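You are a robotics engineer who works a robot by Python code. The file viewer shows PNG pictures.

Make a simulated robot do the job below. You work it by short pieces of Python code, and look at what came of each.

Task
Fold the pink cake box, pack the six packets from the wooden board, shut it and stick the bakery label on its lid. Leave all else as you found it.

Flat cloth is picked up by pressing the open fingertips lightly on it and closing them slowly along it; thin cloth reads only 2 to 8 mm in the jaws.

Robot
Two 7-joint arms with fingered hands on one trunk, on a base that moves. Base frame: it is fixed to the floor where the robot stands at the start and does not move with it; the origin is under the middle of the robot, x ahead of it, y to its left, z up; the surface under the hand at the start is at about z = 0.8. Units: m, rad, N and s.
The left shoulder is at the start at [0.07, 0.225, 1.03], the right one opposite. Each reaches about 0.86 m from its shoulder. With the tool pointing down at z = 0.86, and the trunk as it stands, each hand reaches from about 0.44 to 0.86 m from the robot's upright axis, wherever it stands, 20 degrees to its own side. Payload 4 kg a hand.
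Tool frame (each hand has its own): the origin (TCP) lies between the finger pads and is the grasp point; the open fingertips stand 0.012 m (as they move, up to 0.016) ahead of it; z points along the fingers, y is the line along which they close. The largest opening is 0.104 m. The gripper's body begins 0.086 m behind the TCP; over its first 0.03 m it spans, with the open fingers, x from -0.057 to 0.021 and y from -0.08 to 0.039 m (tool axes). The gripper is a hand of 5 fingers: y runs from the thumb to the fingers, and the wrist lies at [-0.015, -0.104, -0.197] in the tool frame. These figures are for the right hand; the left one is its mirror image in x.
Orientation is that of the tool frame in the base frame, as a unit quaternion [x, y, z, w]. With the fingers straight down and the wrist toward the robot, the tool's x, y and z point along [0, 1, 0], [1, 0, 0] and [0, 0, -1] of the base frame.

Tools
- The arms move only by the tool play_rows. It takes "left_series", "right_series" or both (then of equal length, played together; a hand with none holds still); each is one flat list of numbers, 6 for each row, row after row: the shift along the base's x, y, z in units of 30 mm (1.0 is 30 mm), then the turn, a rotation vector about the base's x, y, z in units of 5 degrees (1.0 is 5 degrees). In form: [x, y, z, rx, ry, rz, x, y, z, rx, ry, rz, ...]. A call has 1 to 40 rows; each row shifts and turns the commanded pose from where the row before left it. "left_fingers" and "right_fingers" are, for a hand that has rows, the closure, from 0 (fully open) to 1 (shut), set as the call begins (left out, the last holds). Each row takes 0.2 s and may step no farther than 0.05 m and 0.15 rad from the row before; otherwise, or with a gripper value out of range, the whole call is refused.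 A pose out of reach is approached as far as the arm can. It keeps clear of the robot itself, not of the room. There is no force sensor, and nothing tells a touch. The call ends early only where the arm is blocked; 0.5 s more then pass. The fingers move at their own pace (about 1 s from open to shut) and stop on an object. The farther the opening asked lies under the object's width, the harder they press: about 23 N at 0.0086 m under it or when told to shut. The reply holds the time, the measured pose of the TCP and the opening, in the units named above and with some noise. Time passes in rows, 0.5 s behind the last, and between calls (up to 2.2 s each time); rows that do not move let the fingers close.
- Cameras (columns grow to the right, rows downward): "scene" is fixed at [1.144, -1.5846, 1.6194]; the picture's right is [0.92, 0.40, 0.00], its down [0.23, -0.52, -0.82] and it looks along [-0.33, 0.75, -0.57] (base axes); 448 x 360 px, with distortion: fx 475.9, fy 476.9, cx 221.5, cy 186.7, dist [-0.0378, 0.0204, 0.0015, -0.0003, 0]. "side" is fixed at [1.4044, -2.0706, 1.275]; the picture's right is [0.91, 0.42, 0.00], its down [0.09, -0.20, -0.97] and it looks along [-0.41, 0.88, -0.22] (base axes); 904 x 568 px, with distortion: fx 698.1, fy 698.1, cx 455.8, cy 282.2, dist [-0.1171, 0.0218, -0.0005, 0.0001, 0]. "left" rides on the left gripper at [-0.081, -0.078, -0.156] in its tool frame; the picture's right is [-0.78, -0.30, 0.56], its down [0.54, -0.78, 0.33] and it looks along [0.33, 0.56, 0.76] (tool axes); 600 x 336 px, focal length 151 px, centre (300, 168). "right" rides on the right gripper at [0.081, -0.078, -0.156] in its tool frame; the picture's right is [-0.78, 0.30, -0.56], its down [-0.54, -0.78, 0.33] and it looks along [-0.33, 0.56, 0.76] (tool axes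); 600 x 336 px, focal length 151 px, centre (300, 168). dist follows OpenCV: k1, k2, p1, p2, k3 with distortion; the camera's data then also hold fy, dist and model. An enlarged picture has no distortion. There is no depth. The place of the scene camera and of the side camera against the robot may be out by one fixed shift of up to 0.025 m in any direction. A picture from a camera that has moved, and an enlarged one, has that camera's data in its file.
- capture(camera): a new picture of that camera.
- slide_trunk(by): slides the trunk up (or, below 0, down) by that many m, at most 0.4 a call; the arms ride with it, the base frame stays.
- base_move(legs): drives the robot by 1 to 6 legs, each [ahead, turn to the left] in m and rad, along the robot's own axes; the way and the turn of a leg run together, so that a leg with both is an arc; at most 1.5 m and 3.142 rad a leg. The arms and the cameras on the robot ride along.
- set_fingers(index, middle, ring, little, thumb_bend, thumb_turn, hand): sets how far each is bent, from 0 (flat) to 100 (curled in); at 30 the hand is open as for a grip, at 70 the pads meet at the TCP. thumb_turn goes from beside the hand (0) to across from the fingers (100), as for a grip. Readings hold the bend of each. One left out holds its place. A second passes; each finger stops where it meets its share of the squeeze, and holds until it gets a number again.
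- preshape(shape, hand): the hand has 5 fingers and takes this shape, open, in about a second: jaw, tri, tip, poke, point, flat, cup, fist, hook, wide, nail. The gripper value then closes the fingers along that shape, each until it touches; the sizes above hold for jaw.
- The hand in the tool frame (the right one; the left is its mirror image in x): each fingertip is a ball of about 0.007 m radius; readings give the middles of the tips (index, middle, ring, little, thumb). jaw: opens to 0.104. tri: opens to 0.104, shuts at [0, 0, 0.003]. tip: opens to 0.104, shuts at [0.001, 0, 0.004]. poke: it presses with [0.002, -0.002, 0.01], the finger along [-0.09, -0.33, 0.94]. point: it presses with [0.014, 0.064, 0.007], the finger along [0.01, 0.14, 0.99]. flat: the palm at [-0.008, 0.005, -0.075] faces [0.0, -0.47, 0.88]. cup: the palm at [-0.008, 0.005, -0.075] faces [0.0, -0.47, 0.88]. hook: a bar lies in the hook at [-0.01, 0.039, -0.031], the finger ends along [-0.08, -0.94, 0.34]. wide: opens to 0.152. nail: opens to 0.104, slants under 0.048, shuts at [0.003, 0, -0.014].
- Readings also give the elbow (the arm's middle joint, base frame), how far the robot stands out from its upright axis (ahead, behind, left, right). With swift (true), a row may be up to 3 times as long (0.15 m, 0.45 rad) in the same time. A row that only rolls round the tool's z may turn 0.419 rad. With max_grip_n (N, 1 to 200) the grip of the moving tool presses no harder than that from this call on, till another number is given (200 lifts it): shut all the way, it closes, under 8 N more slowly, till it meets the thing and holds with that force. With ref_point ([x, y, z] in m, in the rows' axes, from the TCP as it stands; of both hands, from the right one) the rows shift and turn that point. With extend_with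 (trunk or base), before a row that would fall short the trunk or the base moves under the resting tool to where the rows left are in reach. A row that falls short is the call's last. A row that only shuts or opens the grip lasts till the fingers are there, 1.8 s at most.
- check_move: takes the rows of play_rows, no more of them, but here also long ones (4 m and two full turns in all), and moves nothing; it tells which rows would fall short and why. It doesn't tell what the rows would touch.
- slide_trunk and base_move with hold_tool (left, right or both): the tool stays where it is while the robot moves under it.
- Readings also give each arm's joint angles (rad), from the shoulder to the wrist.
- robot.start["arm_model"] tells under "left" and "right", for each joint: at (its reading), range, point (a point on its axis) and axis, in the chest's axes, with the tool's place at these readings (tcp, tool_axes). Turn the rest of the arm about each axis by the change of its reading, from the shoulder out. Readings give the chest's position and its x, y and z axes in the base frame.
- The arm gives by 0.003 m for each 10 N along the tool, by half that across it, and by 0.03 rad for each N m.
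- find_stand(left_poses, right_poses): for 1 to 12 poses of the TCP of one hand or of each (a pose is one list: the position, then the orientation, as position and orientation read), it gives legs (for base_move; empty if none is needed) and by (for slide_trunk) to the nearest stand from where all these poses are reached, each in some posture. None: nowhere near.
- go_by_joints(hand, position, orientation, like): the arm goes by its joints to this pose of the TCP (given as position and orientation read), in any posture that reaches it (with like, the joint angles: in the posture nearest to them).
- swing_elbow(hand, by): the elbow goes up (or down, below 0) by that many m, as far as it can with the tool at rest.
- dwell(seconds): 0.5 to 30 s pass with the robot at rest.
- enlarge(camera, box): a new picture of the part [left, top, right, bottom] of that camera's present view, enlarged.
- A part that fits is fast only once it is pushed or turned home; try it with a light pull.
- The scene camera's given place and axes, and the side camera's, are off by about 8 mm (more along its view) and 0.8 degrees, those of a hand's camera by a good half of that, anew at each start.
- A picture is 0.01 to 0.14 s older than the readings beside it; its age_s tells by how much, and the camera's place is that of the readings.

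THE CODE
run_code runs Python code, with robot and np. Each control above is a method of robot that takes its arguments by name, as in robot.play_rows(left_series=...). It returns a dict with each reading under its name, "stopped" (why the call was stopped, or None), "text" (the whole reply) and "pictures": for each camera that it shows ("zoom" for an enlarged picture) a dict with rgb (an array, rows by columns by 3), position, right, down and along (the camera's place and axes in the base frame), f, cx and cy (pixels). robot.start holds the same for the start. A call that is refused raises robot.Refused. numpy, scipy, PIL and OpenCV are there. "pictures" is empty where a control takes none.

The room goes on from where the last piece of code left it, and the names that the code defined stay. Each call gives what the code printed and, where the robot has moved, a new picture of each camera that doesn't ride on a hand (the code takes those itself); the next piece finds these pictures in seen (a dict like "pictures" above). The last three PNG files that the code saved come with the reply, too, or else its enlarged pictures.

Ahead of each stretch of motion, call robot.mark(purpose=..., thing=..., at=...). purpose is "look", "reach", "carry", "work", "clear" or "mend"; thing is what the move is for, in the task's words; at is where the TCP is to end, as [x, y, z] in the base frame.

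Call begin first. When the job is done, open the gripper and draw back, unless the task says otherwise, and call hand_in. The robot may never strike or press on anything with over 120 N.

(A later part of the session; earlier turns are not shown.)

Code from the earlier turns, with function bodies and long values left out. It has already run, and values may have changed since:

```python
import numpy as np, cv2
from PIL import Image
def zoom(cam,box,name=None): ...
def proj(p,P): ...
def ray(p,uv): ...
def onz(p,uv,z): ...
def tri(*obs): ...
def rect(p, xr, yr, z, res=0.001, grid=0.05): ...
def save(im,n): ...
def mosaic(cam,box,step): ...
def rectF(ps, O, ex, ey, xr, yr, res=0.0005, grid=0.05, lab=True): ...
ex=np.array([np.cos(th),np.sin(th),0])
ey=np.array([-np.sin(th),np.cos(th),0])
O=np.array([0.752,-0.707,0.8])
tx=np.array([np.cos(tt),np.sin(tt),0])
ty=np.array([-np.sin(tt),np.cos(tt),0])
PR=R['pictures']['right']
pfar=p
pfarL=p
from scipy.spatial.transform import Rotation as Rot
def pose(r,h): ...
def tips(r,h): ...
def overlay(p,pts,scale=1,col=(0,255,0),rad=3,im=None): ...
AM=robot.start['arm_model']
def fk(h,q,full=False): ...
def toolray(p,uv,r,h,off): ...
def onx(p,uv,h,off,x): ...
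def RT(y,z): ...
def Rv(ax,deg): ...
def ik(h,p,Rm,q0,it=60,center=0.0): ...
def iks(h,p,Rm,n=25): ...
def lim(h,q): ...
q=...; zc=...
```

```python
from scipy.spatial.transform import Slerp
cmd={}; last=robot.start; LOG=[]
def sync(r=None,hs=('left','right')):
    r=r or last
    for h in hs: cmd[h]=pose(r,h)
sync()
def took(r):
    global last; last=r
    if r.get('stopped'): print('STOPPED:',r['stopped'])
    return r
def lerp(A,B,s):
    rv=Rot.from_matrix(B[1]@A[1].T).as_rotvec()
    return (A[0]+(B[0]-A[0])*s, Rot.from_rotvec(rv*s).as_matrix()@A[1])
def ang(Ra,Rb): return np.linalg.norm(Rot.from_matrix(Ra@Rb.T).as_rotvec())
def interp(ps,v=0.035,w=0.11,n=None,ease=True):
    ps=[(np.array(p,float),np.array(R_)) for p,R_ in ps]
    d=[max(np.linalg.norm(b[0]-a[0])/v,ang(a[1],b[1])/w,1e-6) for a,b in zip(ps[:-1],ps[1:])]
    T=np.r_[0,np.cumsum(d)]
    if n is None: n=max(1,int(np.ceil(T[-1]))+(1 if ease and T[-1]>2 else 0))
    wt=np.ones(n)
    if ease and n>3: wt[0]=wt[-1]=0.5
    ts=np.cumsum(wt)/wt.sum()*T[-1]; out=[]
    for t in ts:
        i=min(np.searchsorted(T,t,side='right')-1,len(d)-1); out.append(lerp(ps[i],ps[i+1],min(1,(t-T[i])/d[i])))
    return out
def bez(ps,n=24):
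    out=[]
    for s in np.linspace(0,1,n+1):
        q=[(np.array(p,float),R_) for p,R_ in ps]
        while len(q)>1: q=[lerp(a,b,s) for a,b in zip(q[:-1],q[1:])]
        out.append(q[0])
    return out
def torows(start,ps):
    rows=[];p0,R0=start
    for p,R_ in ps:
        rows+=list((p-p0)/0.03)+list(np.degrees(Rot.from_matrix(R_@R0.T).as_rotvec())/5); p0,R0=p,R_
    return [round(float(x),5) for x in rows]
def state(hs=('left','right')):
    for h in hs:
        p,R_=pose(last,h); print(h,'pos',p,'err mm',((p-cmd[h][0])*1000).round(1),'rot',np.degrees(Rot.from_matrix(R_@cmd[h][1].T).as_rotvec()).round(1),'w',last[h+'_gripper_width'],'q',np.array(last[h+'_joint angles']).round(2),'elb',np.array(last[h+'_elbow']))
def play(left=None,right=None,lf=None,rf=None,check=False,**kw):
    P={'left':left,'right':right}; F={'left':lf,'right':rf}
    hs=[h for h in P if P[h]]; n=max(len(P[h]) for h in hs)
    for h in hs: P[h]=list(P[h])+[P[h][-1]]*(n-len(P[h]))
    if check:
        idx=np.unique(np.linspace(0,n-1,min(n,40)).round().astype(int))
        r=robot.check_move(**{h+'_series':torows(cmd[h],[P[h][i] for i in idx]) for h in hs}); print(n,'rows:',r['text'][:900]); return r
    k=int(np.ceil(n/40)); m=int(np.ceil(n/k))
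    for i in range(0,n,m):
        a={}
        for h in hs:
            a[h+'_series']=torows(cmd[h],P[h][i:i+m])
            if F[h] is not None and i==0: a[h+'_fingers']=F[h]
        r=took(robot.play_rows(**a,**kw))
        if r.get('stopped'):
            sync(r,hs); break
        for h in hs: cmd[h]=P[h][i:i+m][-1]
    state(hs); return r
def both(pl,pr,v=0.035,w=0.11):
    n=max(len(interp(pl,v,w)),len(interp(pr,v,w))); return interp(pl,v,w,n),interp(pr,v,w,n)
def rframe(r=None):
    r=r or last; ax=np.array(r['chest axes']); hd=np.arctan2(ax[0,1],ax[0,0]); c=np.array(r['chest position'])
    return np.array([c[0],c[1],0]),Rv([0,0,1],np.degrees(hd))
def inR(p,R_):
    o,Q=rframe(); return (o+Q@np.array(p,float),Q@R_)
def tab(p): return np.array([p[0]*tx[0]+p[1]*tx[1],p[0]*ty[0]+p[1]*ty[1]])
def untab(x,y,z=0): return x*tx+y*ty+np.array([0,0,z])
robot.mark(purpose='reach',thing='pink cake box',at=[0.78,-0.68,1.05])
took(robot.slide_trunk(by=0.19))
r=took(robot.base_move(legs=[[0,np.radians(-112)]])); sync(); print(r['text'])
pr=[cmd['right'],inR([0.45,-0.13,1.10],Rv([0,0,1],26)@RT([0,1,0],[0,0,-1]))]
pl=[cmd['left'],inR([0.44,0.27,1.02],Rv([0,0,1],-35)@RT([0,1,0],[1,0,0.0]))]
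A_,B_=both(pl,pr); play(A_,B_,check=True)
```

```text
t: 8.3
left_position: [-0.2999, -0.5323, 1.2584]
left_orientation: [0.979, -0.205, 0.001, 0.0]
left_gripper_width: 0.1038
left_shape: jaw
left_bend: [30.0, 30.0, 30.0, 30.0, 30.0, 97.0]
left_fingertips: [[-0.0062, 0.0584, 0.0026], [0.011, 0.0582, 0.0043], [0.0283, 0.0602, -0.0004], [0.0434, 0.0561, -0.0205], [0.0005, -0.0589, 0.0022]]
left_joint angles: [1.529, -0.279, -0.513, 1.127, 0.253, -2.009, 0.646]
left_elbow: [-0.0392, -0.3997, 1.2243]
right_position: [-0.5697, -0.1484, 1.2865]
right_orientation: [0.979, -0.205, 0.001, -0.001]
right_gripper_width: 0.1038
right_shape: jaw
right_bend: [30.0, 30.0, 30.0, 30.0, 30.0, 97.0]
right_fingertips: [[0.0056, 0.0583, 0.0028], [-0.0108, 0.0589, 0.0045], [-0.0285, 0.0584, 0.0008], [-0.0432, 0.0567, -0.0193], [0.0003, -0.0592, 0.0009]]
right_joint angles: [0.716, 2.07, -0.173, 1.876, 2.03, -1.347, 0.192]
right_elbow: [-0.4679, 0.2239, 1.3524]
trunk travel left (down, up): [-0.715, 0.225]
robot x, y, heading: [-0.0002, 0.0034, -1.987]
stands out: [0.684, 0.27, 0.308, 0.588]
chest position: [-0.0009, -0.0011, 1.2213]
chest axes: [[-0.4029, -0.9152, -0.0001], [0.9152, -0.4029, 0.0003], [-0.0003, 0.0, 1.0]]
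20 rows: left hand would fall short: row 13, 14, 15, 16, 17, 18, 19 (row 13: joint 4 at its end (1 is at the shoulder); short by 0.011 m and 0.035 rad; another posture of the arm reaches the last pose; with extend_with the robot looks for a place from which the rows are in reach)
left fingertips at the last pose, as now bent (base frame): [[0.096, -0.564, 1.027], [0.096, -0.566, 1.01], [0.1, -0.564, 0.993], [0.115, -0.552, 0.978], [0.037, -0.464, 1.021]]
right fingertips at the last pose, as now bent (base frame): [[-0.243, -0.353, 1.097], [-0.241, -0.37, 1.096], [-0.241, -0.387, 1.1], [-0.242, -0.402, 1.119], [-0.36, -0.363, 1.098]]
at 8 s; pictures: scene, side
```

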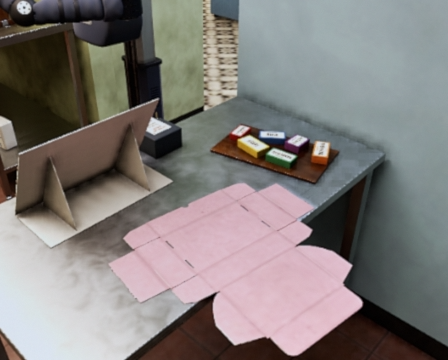

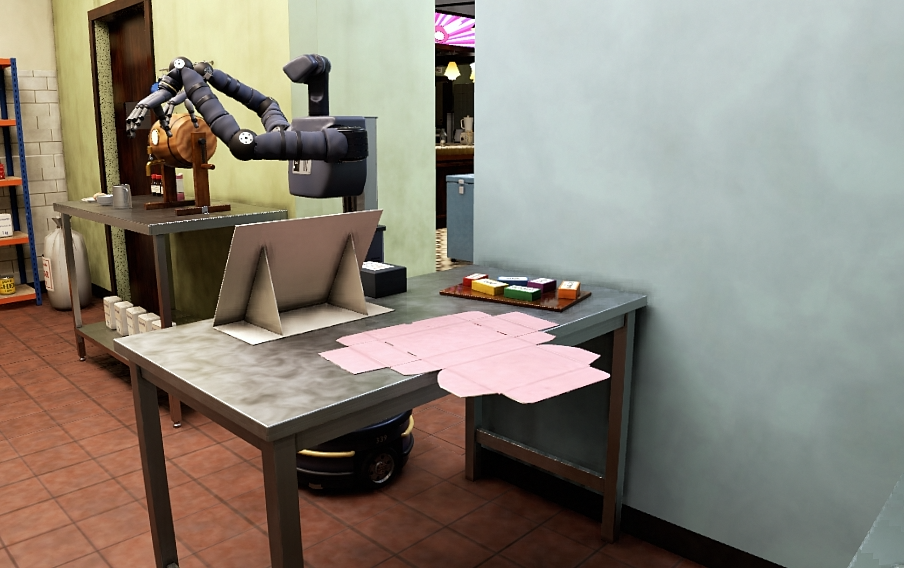

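```python
pl=[cmd['left'],inR([0.52,0.24,0.99],Rv([0,0,1],-35)@RT([0,1,0],[1,0,0.0]))]
A_,B_=both(pl,pr); r=play(A_,B_,check=True); print(r.keys())
q=np.array(last['left_joint angles']); o,Q=rframe()
for p,R_ in A_[::2]+[A_[-1]]:
    q,e,pts=ik('left',Q.T@(p-o)-[0,0,1.2213],Q.T@R_,q,center=0.1); print(q,round(e,3),pts[3])
```

```text
20 rows: every row is in reach
left fingertips at the last pose, as now bent (base frame): [[0.037, -0.625, 0.997], [0.037, -0.626, 0.98], [0.041, -0.625, 0.963], [0.056, -0.613, 0.948], [-0.022, -0.524, 0.991]]
right fingertips at the last pose, as now bent (base frame): [[-0.243, -0.353, 1.097], [-0.241, -0.37, 1.096], [-0.241, -0.387, 1.1], [-0.242, -0.402, 1.119], [-0.36, -0.363, 1.098]]
dict_keys(['stopped', 'text', 'every row is in reach', 'left fingertips at the last pose, as now bent (base frame)', 'right fingertips at the last pose, as now bent (base frame)', 'pictures'])
[ 1.819  0.058 -1.192  1.23   1.062 -1.722  1.088] 0.0 [0.388 0.226 0.088]
[ 1.847  0.292 -1.368  1.55   1.144 -1.538  1.399] 0.0 [0.378 0.302 0.092]
[ 1.734  0.466 -1.342  1.806  1.    -1.482  1.618] 0.0 [0.369 0.356 0.054]
[ 1.524  0.606 -1.23   2.013  0.789 -1.47   1.767] 0.0 [ 0.352  0.398 -0.006]
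[ 1.204  0.698 -1.027  2.174  0.544 -1.455  1.833] 0.0 [ 0.32   0.424 -0.085]
[ 0.768  0.687 -0.715  2.284  0.291 -1.387  1.79 ] 0.0 [ 0.264  0.424 -0.179]
[ 0.329  0.523 -0.376  2.337  0.1   -1.21   1.648] 0.0 [ 0.181  0.383 -0.268]
[ 0.033  0.345 -0.157  2.332  0.03  -0.935  1.566] 0.0 [ 0.1    0.334 -0.311]
[-0.155  0.206 -0.018  2.277  0.04  -0.642  1.549] 0.0 [ 0.04   0.292 -0.322]
[-0.263  0.082  0.09   2.183  0.143 -0.373  1.501] 0.0 [ 0.004  0.254 -0.323]
[-0.279  0.047  0.119  2.155  0.218 -0.314  1.44 ] 0.0 [-0.002  0.243 -0.322]
at 8 s; pictures: scene, side
```

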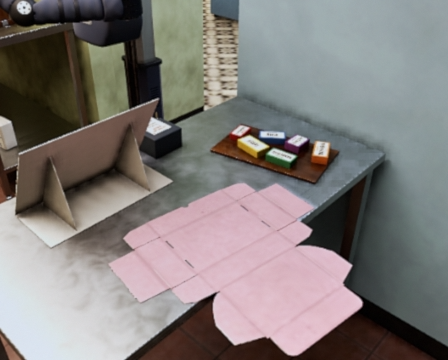

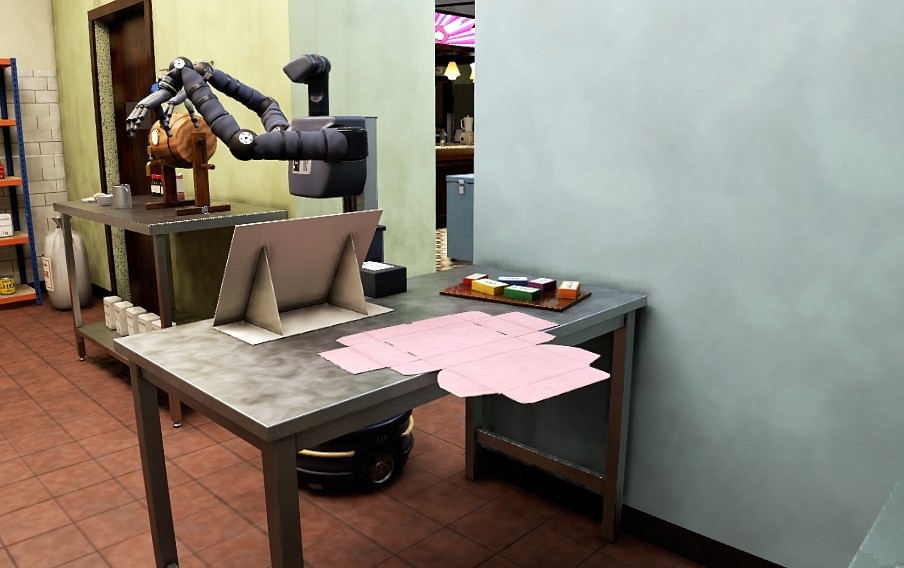

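```python
r=play(A_,B_); print(r['stands out'])
def cap(h):
    p=robot.capture(camera=h)['pictures'][h]; p['cam']=h; return p
def zoom(cam,box,name=None):
    p=robot.enlarge(camera=cam,box=[int(round(x)) for x in box])['pictures']['zoom']; p['cam']=cam
    if name: save(p['rgb'],name)
    return p
def big(p,s=2): return cv2.resize(p['rgb'],None,fx=s,fy=s,interpolation=cv2.INTER_CUBIC)
l1=cap('left'); r1=cap('right'); save(np.r_[big(l1),big(r1)],'r1')
save(rectF([r1,l1],[0,0,0],tx,ty,(-1.6,2.4),(-3.2,0.4),res=0.004,grid=0.5),'r2')
```

```text
left pos [ 0.01  -0.576  0.991] err mm [ 1.2 -2.4  1.1] rot [-0.3  0.1 -0.1] w 0.1038 q [-0.28  0.21  0.03  2.15 -0.22 -0.32  1.99] elb [ 0.273 -0.118  0.905]
right pos [-0.3   -0.362  1.099] err mm [ 1.  -1.3 -0.7] rot [ 0.  -0.   0.3] w 0.1037 q [-0.97  2.43  0.97  1.72  2.65 -1.17 -1.41] elb [-0.508 -0.094  1.358]
[0.57, 0.27, 0.353, 0.508]
at 13 s; pictures: scene, side, r1.png, r2.png
```

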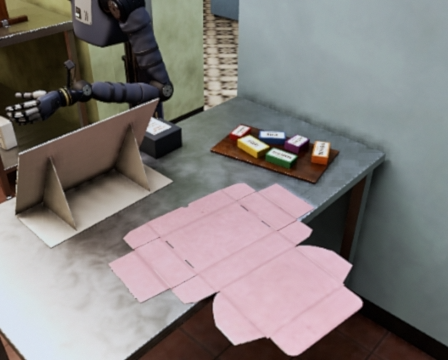

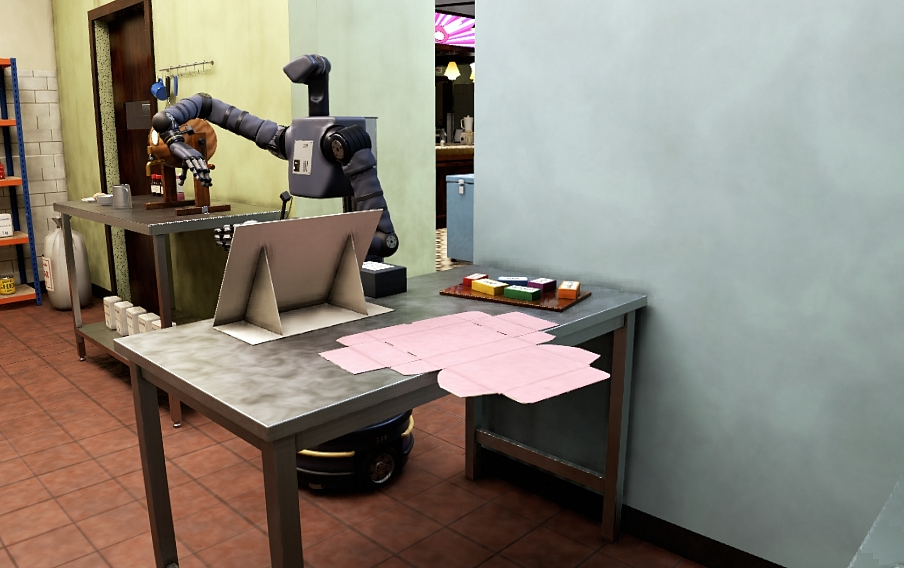

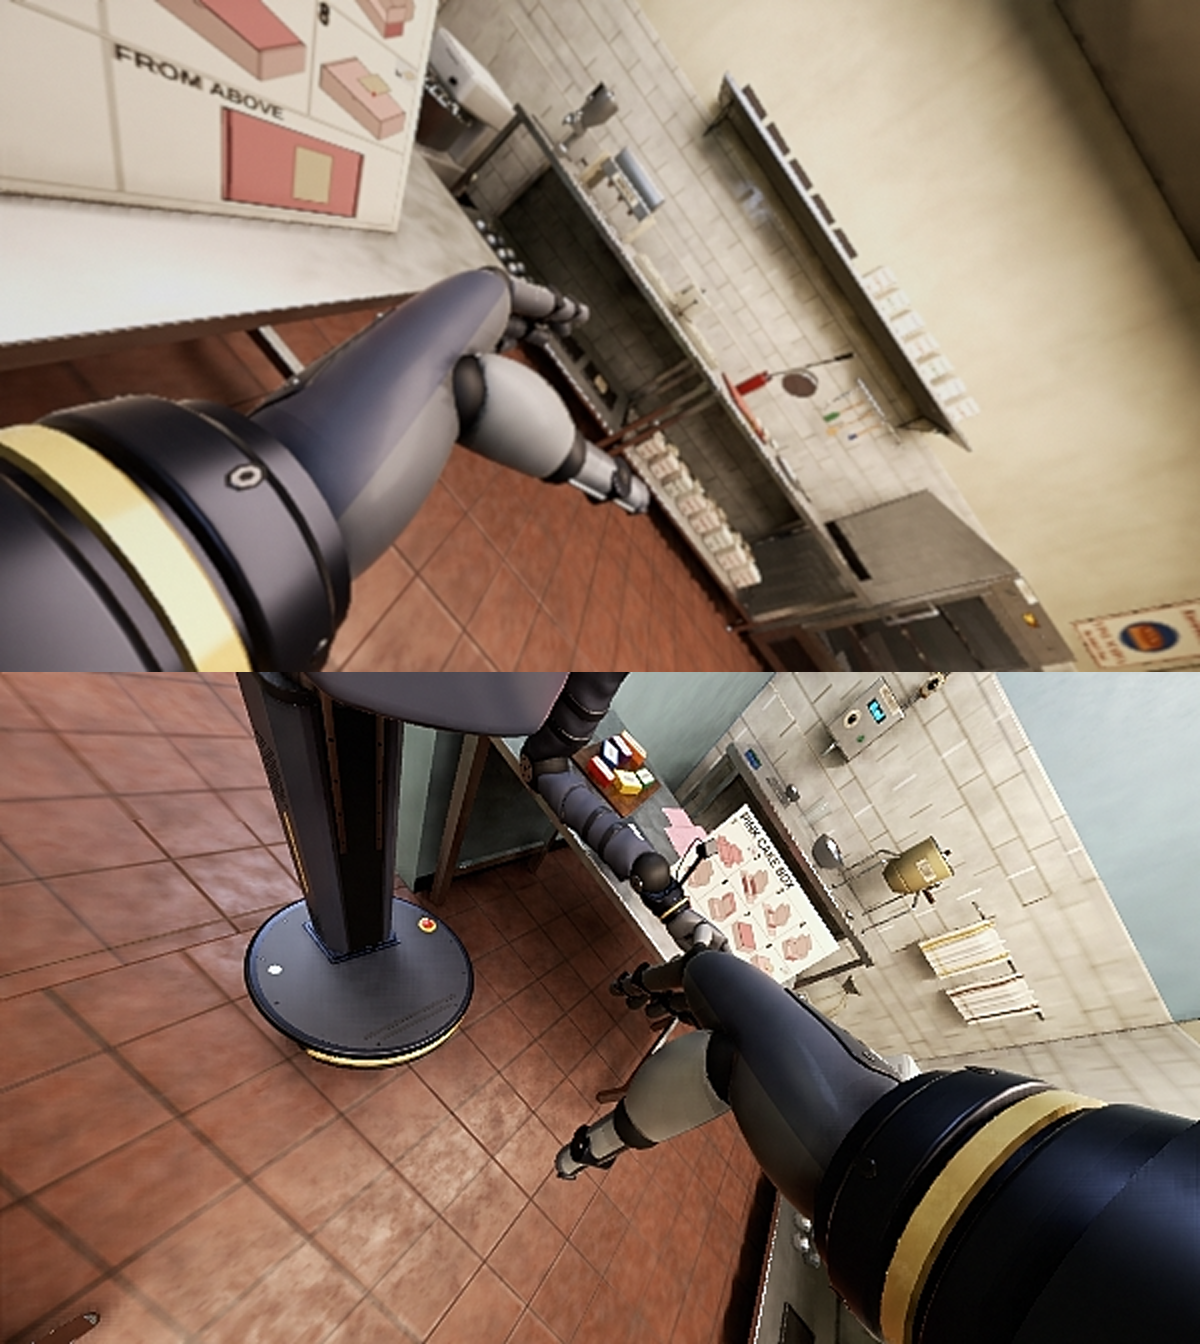

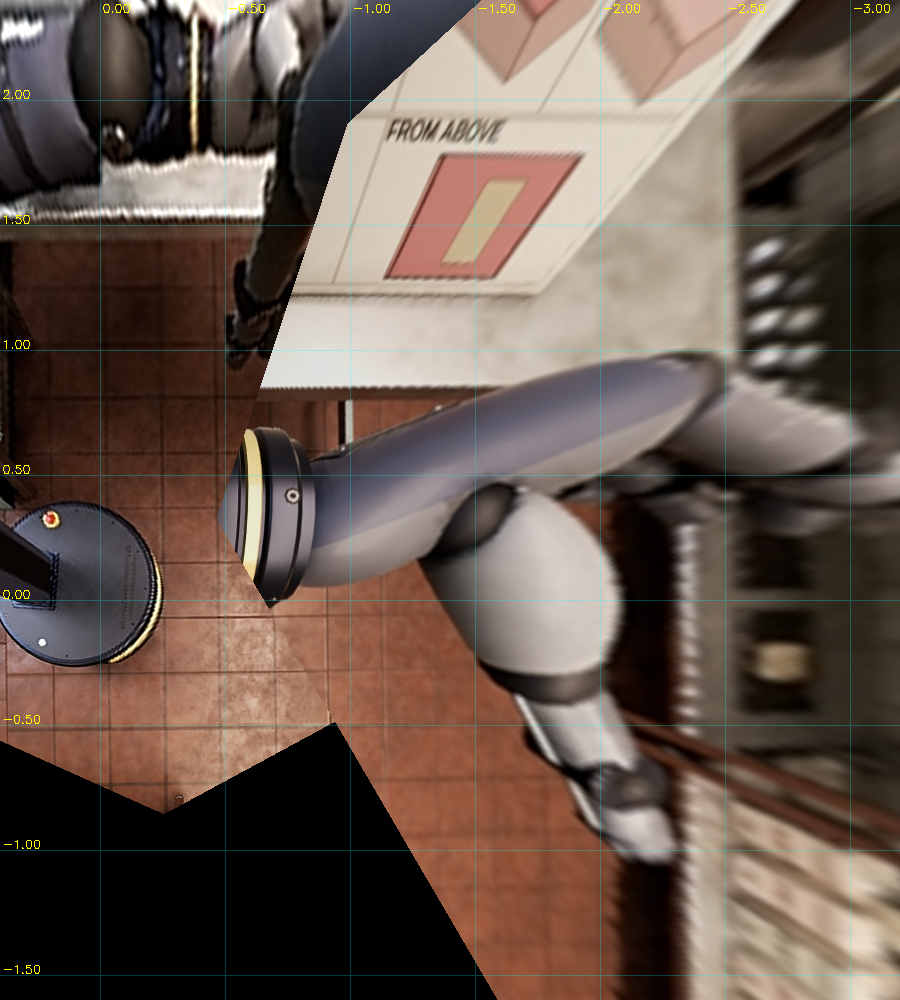

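```python
p=zoom('right',[325,60,430,165]); Image.fromarray(p['rgb']).resize((1500,840),Image.LANCZOS).rotate(58,expand=False,resample=Image.BICUBIC).save('r1.png')
p=zoom('left',[0,0,230,128]); 
# sheet plane from its corners
sh0=untab(0.485,-0.305,0.805); up=(untab(0.585,0,1.075)-untab(0.485,0,0.805)); up/=np.linalg.norm(up)
save(rectF([p],sh0,up,ty,(-0.02,0.22),(-0.45,-0.05),res=0.0004,grid=0),'r2')
```

```text
at 13 s; pictures: r1.png, r2.png
```

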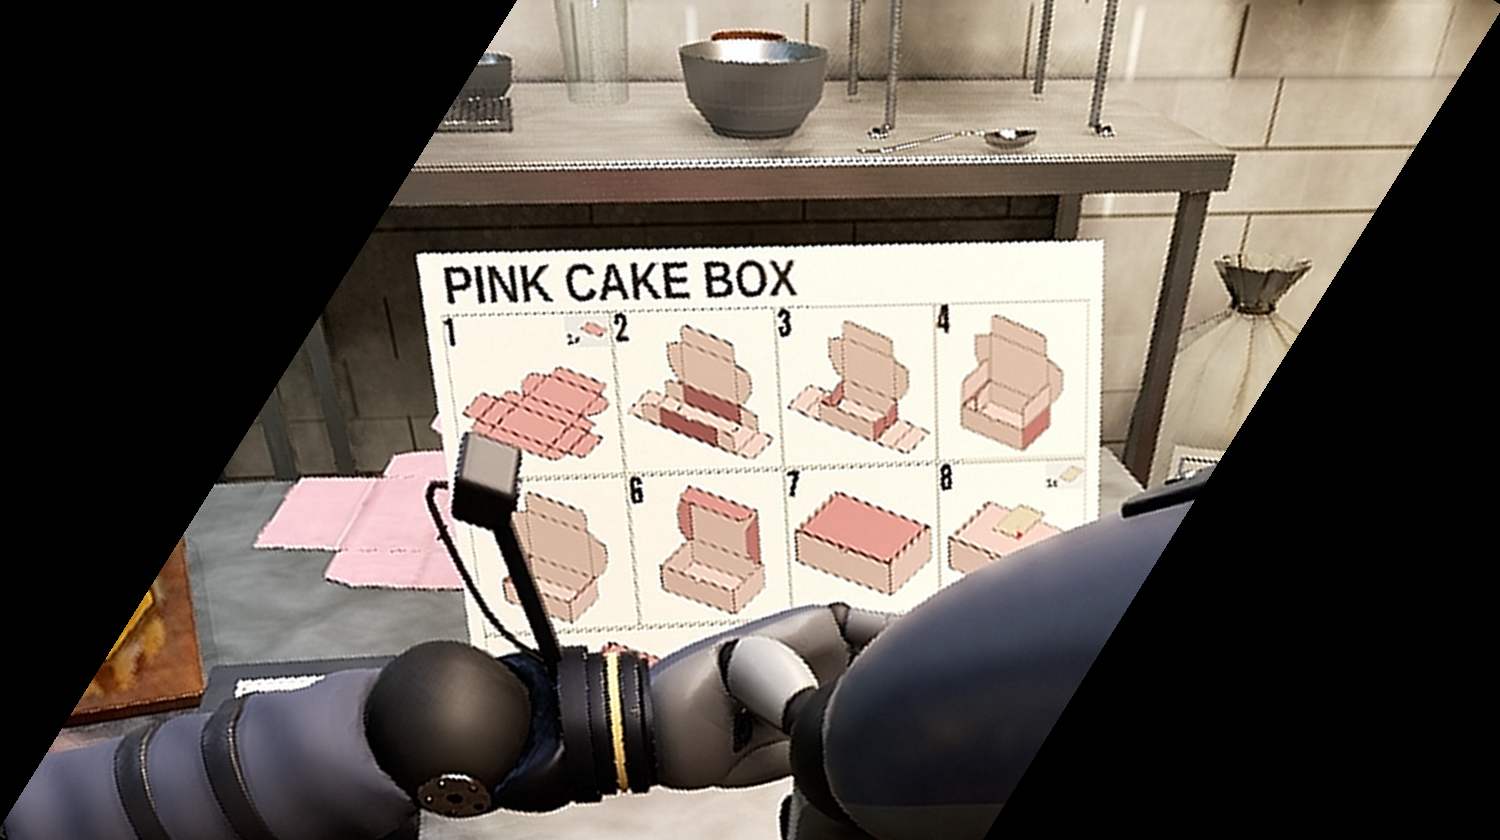

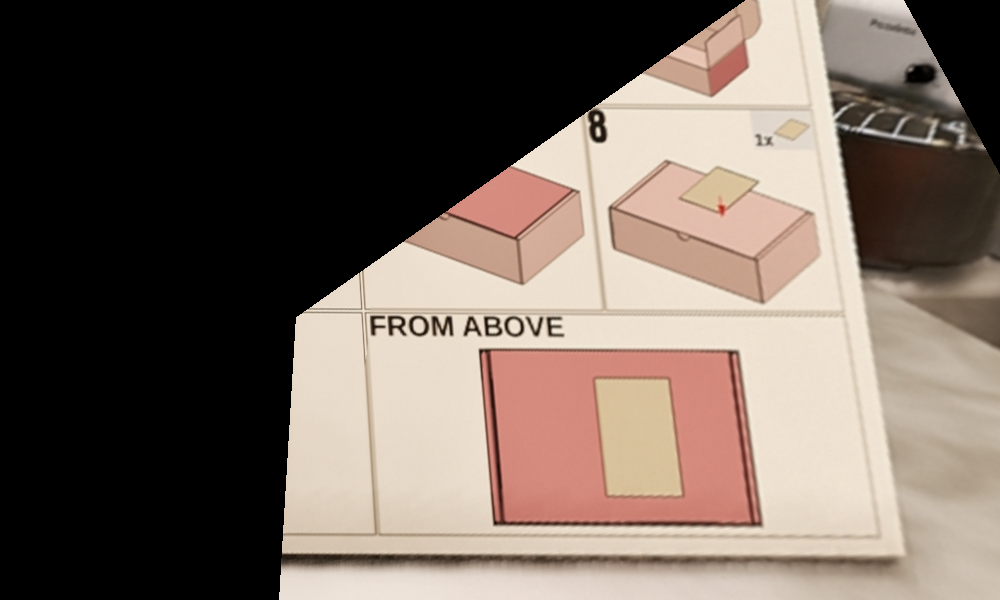

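```python
r=took(robot.swing_elbow(hand='right',by=-0.24)); state(['right']); print(r['stands out'])
def where():
    o,Q=rframe(); hd=np.degrees(np.arctan2(Q[1,0],Q[0,0]))+19.2; return tab(o),(hd+180)%360-180
print(where())
(x0,y0),hd=where(); h=np.radians(hd); Rr=0.5
# straight, then a left arc that ends heading +x' on y'=-1.42
dy_arc=-Rr*(1-np.cos(h))
s=(-1.42-dy_arc-y0)/np.sin(h); x1=x0+s*np.cos(h)-Rr*np.sin(h); print(s,x1)
r=took(robot.base_move(legs=[[s,0],[Rr*(-h),-h],[1.0-x1,0]])); sync(); print(where(),r['t'])
l2=cap('left'); r2=cap('right'); save(np.r_[big(l2),big(r2)],'r1')
save(rectF([r2,l2],[0,0,0],tx,ty,(0.4,2.8),(-2.4,0.6),res=0.003,grid=0.25),'r2')
```

```text
right pos [-0.3   -0.362  1.098] err mm [ 0.8 -1.3 -2. ] rot [ 0.1 -0.1  0. ] w 0.1037 q [-1.13  2.37  1.2   1.72  2.49 -1.24 -1.28] elb [-0.526 -0.096  1.32 ]
[0.572, 0.27, 0.353, 0.518]
(array([0., 0.]), np.float64(-94.53501976992929))
0.8834577167438485 0.4289258656803149
(array([ 0.995, -1.37 ]), np.float64(2.6171011287544843)) 25.9
at 26 s; pictures: scene, side, r1.png, r2.png
```

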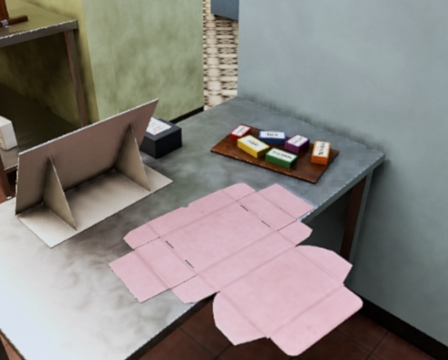

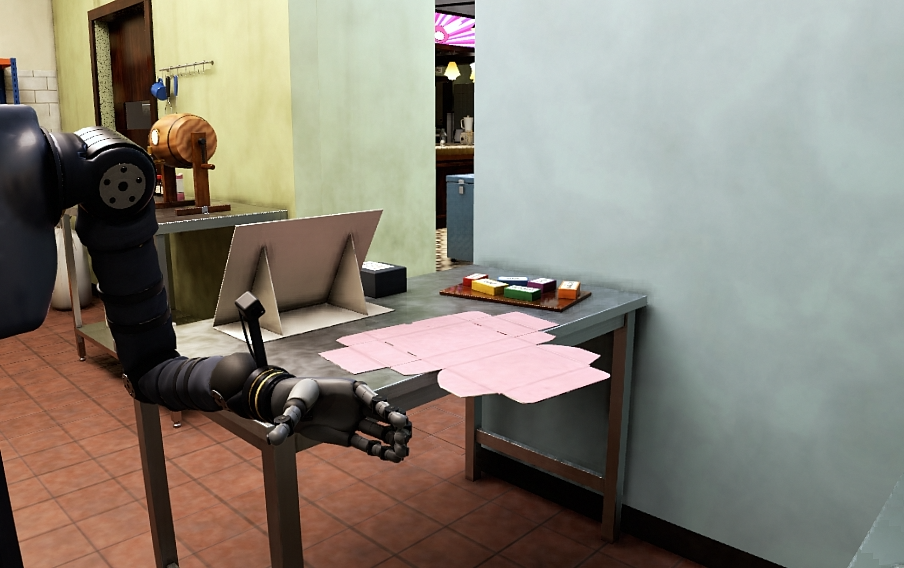

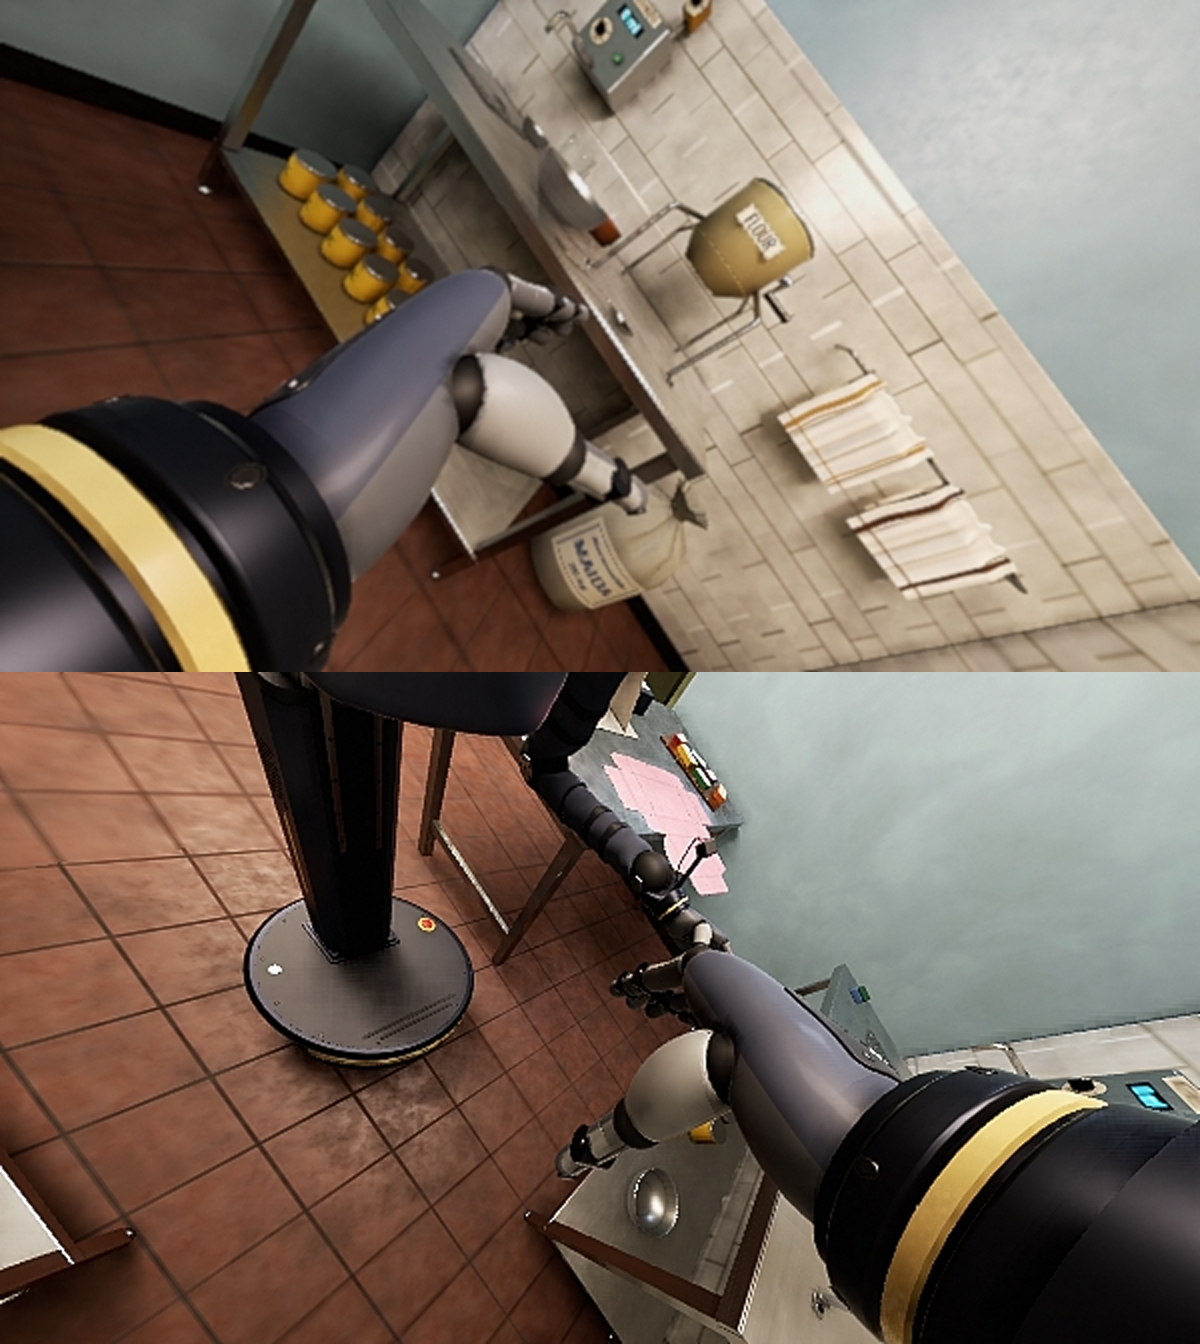

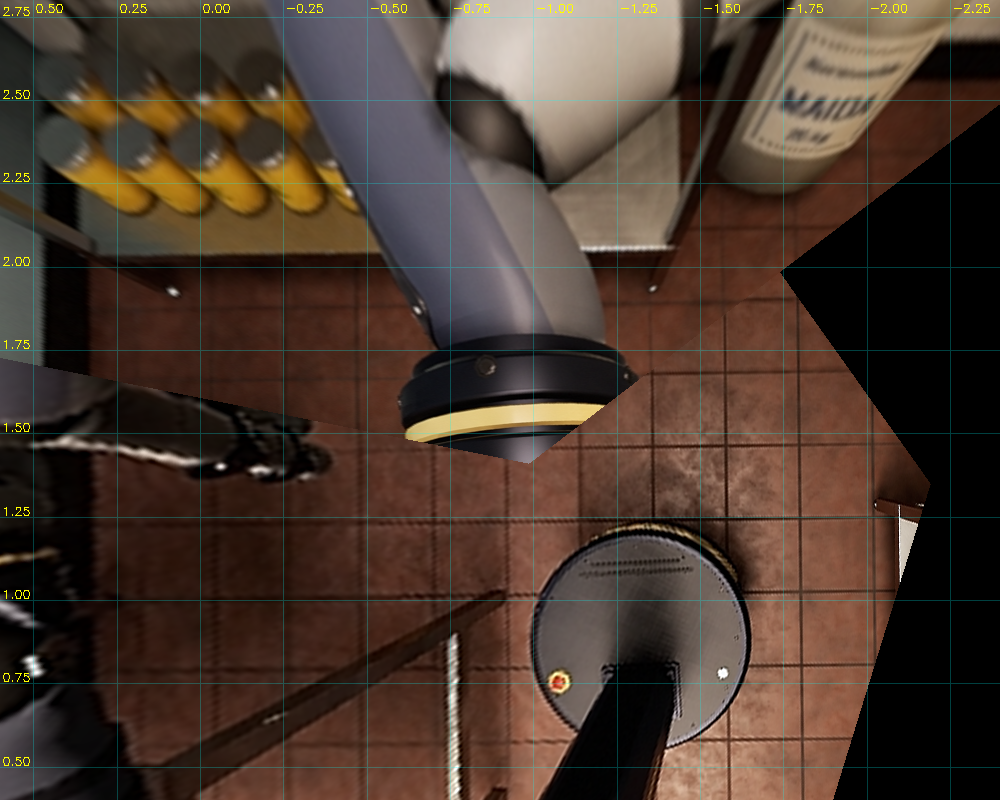

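```python
p_,R_=inR([0.47,-0.10,1.06],Rv([0,0,1],26)@RT([0,1,0],[0,0,-1]))
o,Q=rframe(); q,e,pts=ik('right',Q.T@(p_-o)-[0,0,1.2213],Q.T@R_,[0.9,0.4,-1.0,1.5,1.4,-1.3,-1.0],center=0.2); print(q,e,pts[3])
r=took(robot.go_by_joints(hand='right',position=list(p_),orientation=list(Rot.from_matrix(R_).as_quat()),like=list(q))); cmd['right']=(p_,R_); state(); print(r['stands out'],r['t'])
stB=r
hD=zoom('side',[255,365,425,475]); save(overlay(hD,tips(stB,'left')),'r1'); print(proj(hD,tips(stB,'left')))
```

```text
[ 1.329  0.658 -1.117  1.657  1.963 -1.556 -1.009] 2.5869606429891995e-16 [ 0.336 -0.412 -0.057]
left pos [ 1.059 -1.54   0.99 ] err mm [ 0.4  0.  -0.4] rot [-0.   0.2 -0.1] w 0.1038 q [-0.28  0.22  0.02  2.15 -0.22 -0.31  1.99] elb [ 0.575 -1.34   0.906]
right pos [ 0.911 -1.849  1.06 ] err mm [ 0.3  1.4 -0.3] rot [-0.1 -0.2 -0.2] w 0.1037 q [ 1.3   0.65 -1.06  1.66  1.93 -1.58 -0.99] elb [ 0.697 -2.107  1.156]
[0.587, 0.27, 0.354, 0.488] 30.9
[[872.061 247.657]
 [873.704 333.098]
 [880.319 402.965]
 [843.214 429.959]
 [258.718 339.08 ]]
at 31 s; pictures: scene, side, r1.png
```

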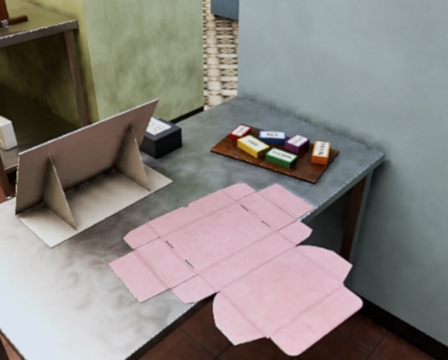

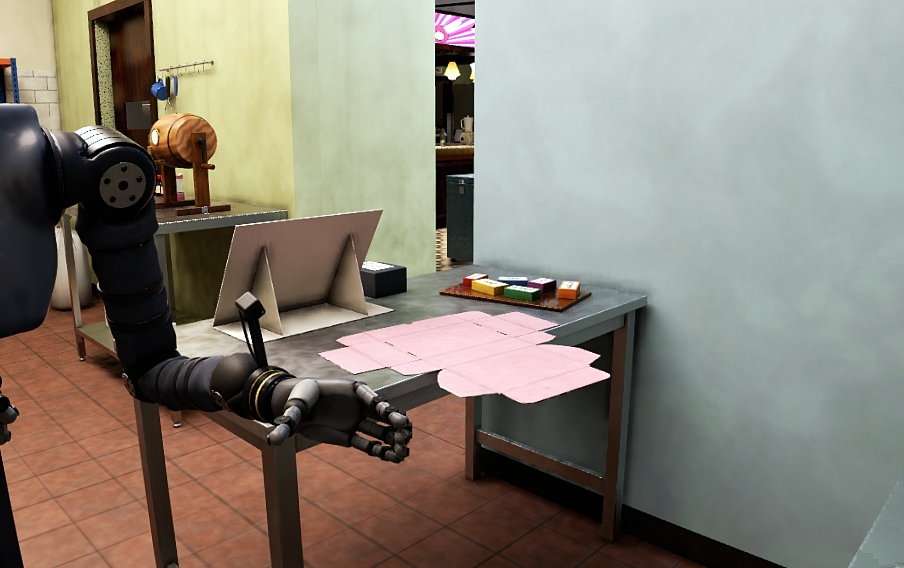

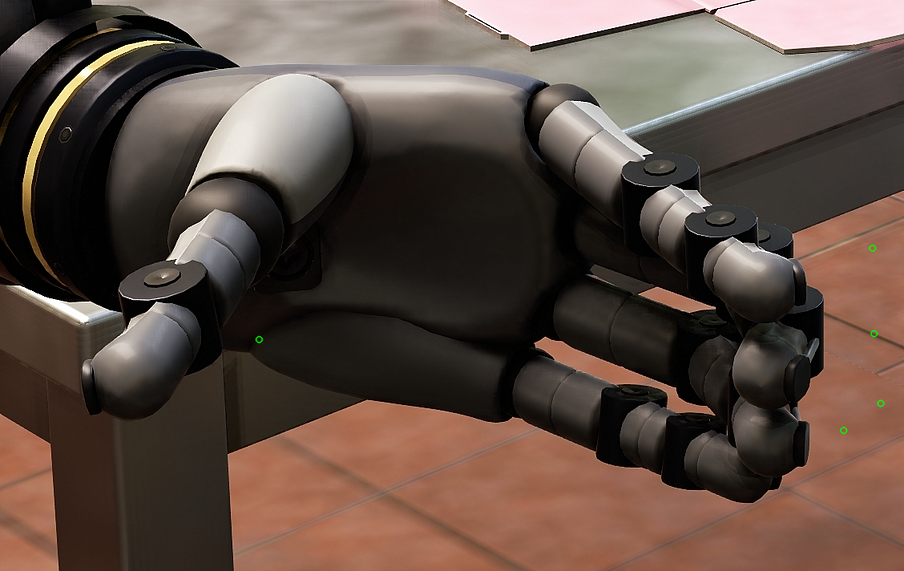

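```python
for uvL,uvR in (((590/2,263/2),None),((670/2,382/2),None)):
    print(tab(onz(l2,uvL,0.9)))
X,e=tri((l2,(762/2,232/2)),(r1,(930/2,(872-672)/2))); print(tab(X),X[2],e)
X,e=tri((l2,(762/2,232/2)),(PR,(952/2,246/2))); print(tab(X),X[2],e)
X,e=tri((l2,(697/2,476/2)),(PR,(884/2,361/2))); print('table corner',tab(X),X[2],e)
```

```text
[ 2.064 -0.876]
[ 2.067 -1.233]
[ 2.073 -1.057] 1.250105431511913 [0.004176981439740706, 0.004176981439740534]
[ 2.109 -1.049] 1.2450727200234386 [0.010695374994653792, 0.010695374994654032]
table corner [ 1.965 -1.411] 0.8643959390652214 [0.006414204039155606, 0.006414204039155814]
at 31 s; pictures: none, as the robot has not moved
```

```python
(x0,y0),hd=where(); h0=np.radians(hd); Rr=0.44
cx,cy=x0-Rr*np.sin(h0),y0+Rr*np.cos(h0)
h1=np.radians(81.5); xe,ye=cx+Rr*np.sin(h1),cy-Rr*np.cos(h1); print(xe,ye,np.degrees(np.arctan2(-0.38-ye,1.5-xe)))
r=took(robot.base_move(legs=[[Rr*(h1-h0),(h1-h0)*0.975],[np.hypot(1.5-xe,-0.38-ye),0]])); sync(); print(where(),r['t'])
```

```text
1.4110954462888998 -0.9961927326460542 81.78999612264734
(array([ 1.512, -0.399]), np.float64(80.29732945323622)) 38.3
at 38 s; pictures: scene, side
```

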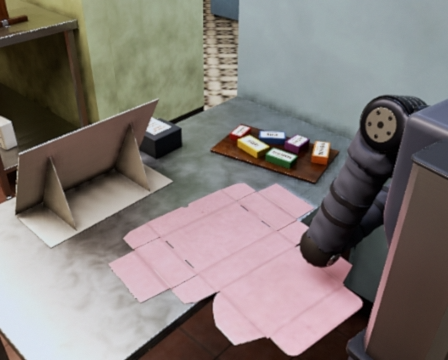

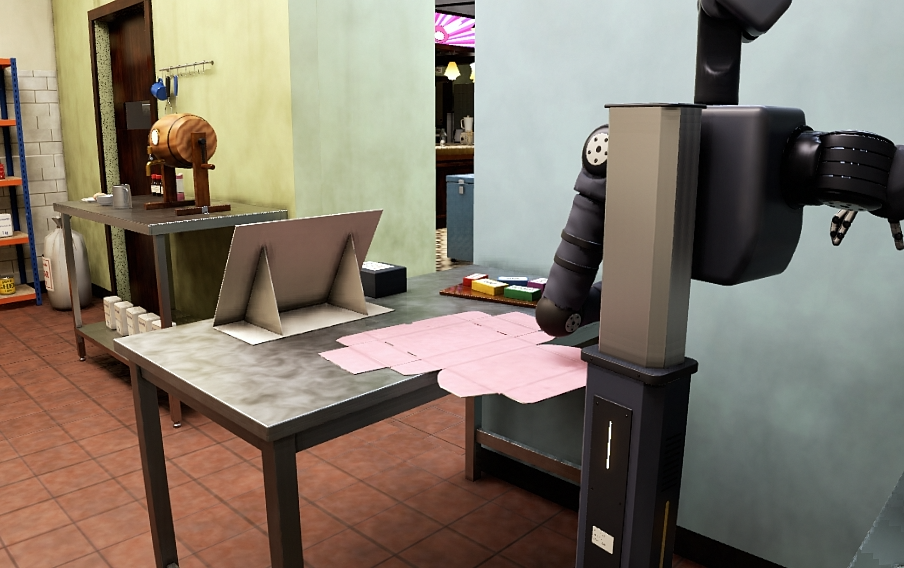

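```python
r=took(robot.base_move(legs=[[0,np.radians((180-where()[1])*0.98)]])); sync(); print(where(),r['t']); stC=r
l3=cap('left'); r3=cap('right'); save(np.r_[big(l3),big(r3)],'r1')
```

```text
(array([ 1.512, -0.399]), np.float64(177.73588349190788)) 42.9
at 43 s; pictures: scene, side, r1.png
```

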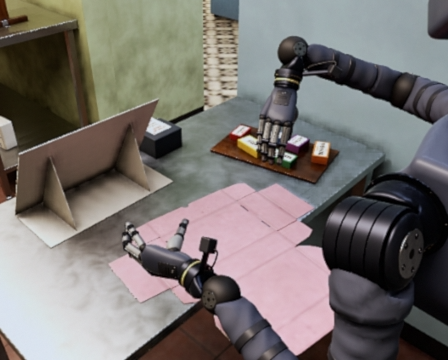

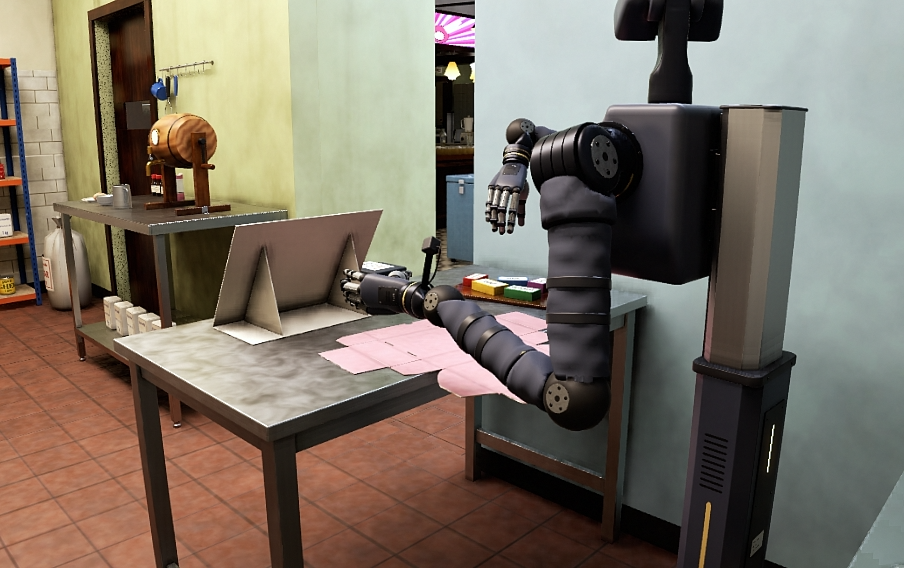

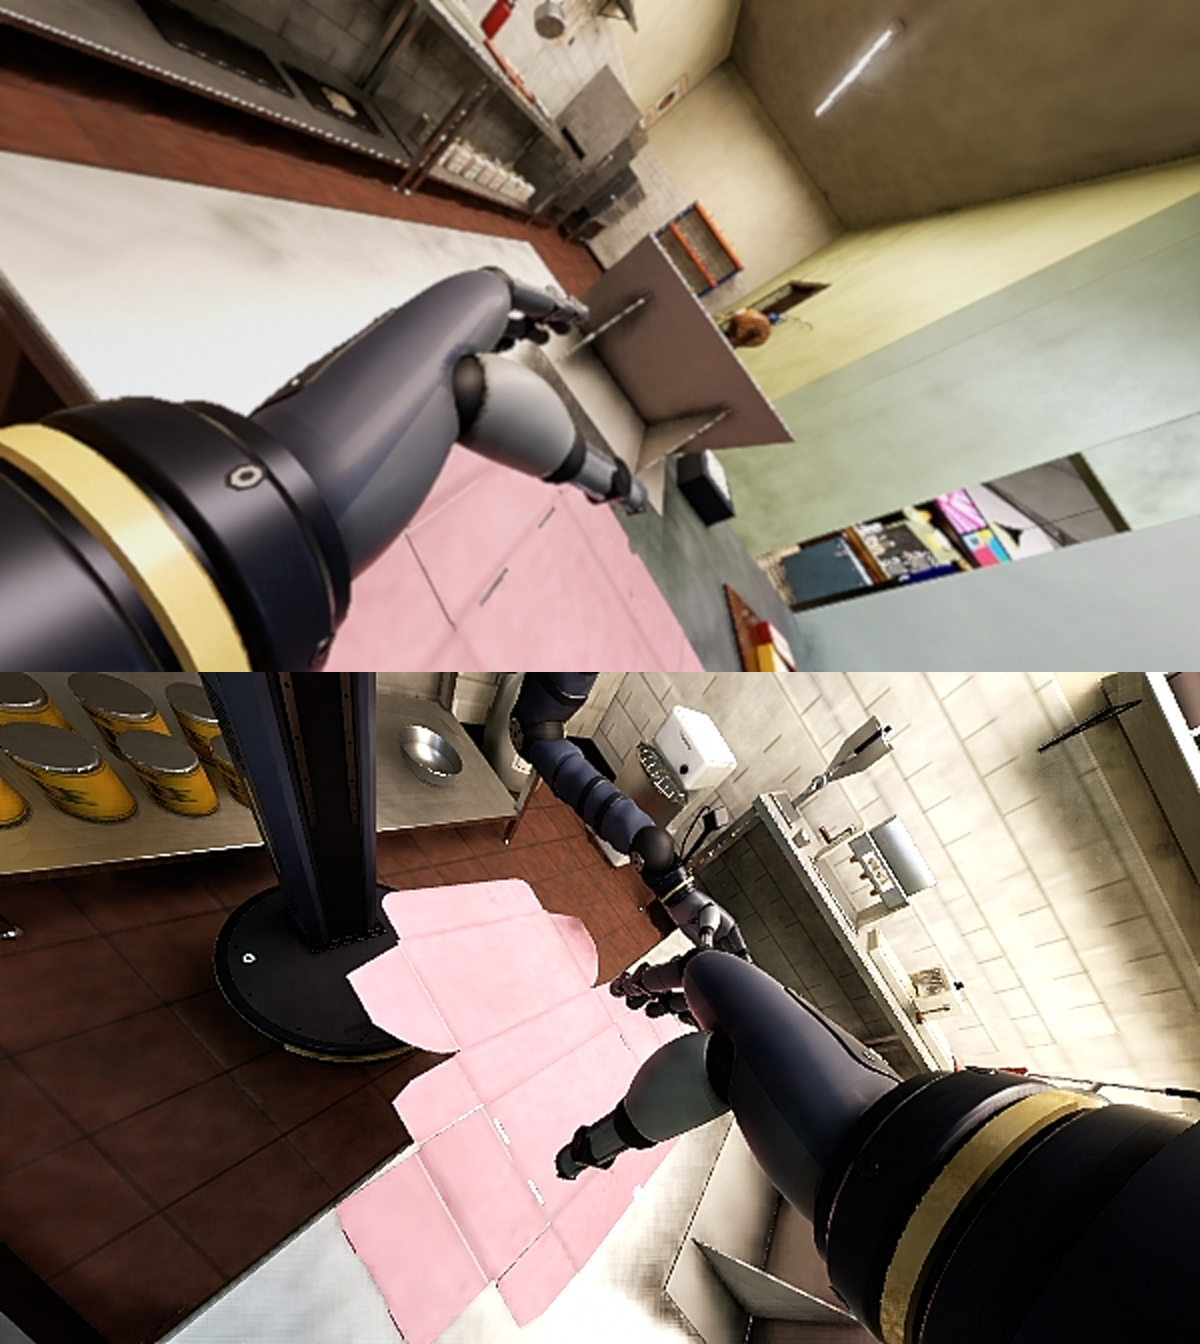

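```python
mr3=[zoom('right',[160,95,330,190]),zoom('right',[160,170,330,265]),zoom('right',[160,241,330,336])]
ml3=[zoom('left',[160,215,370,336])]
O1=O+0.02*tx+0.025*ty
save(rectF(mr3,O1,ex,ey,(-0.18,0.42),(-0.31,0.31),grid=0),'r1')
a_=rectF(ml3,O1,ex,ey,(-0.18,0.17),(-0.21,0.01),grid=0); b_=rectF([pfarL],O1,ex,ey,(-0.18,0.17),(0.09,0.31),grid=0); c_=rectF([pfar],O1,ex,ey,(-0.18,0.17),(0.09,0.31),grid=0)
save(np.c_[a_.transpose(2,0,1),b_.transpose(2,0,1),c_.transpose(2,0,1)].transpose(1,2,0).copy(),'r2')
hE=zoom('scene',[115,205,200,273]); hF=zoom('scene',[235,105,320,173]); hG=zoom('side',[440,160,590,254])
i1=overlay(hE,tips(stC,'left'),1.5); i2=overlay(hF,tips(stC,'right'),1.5); i3=overlay(hG,tips(stC,'right'))
cv=np.zeros((1120,1350,3),np.uint8); cv[:i1.shape[0],:i1.shape[1]]=i1; cv[:i2.shape[0],675:675+i2.shape[1]]=i2; cv[545:545+i3.shape[0],:i3.shape[1]]=i3; save(cv,'r3')
print(proj(hE,tips(stC,'left'))*1.5,proj(hF,tips(stC,'right'))*1.5+[675,0],proj(hG,tips(stC,'right'))+[0,545])
```

```text
[[187.798 104.823]
 [194.502 150.984]
 [193.567 212.36 ]
 [216.424 301.893]
 [627.706  81.066]] [[1081.045  395.51 ]
 [1024.878  392.075]
 [ 966.922  370.23 ]
 [ 923.332  299.438]
 [1145.57   204.413]] [[477.502 951.14 ]
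 [432.617 953.707]
 [385.675 940.765]
 [348.669 882.696]
 [543.401 902.938]]
at 43 s; pictures: r1.png, r2.png, r3.png
```

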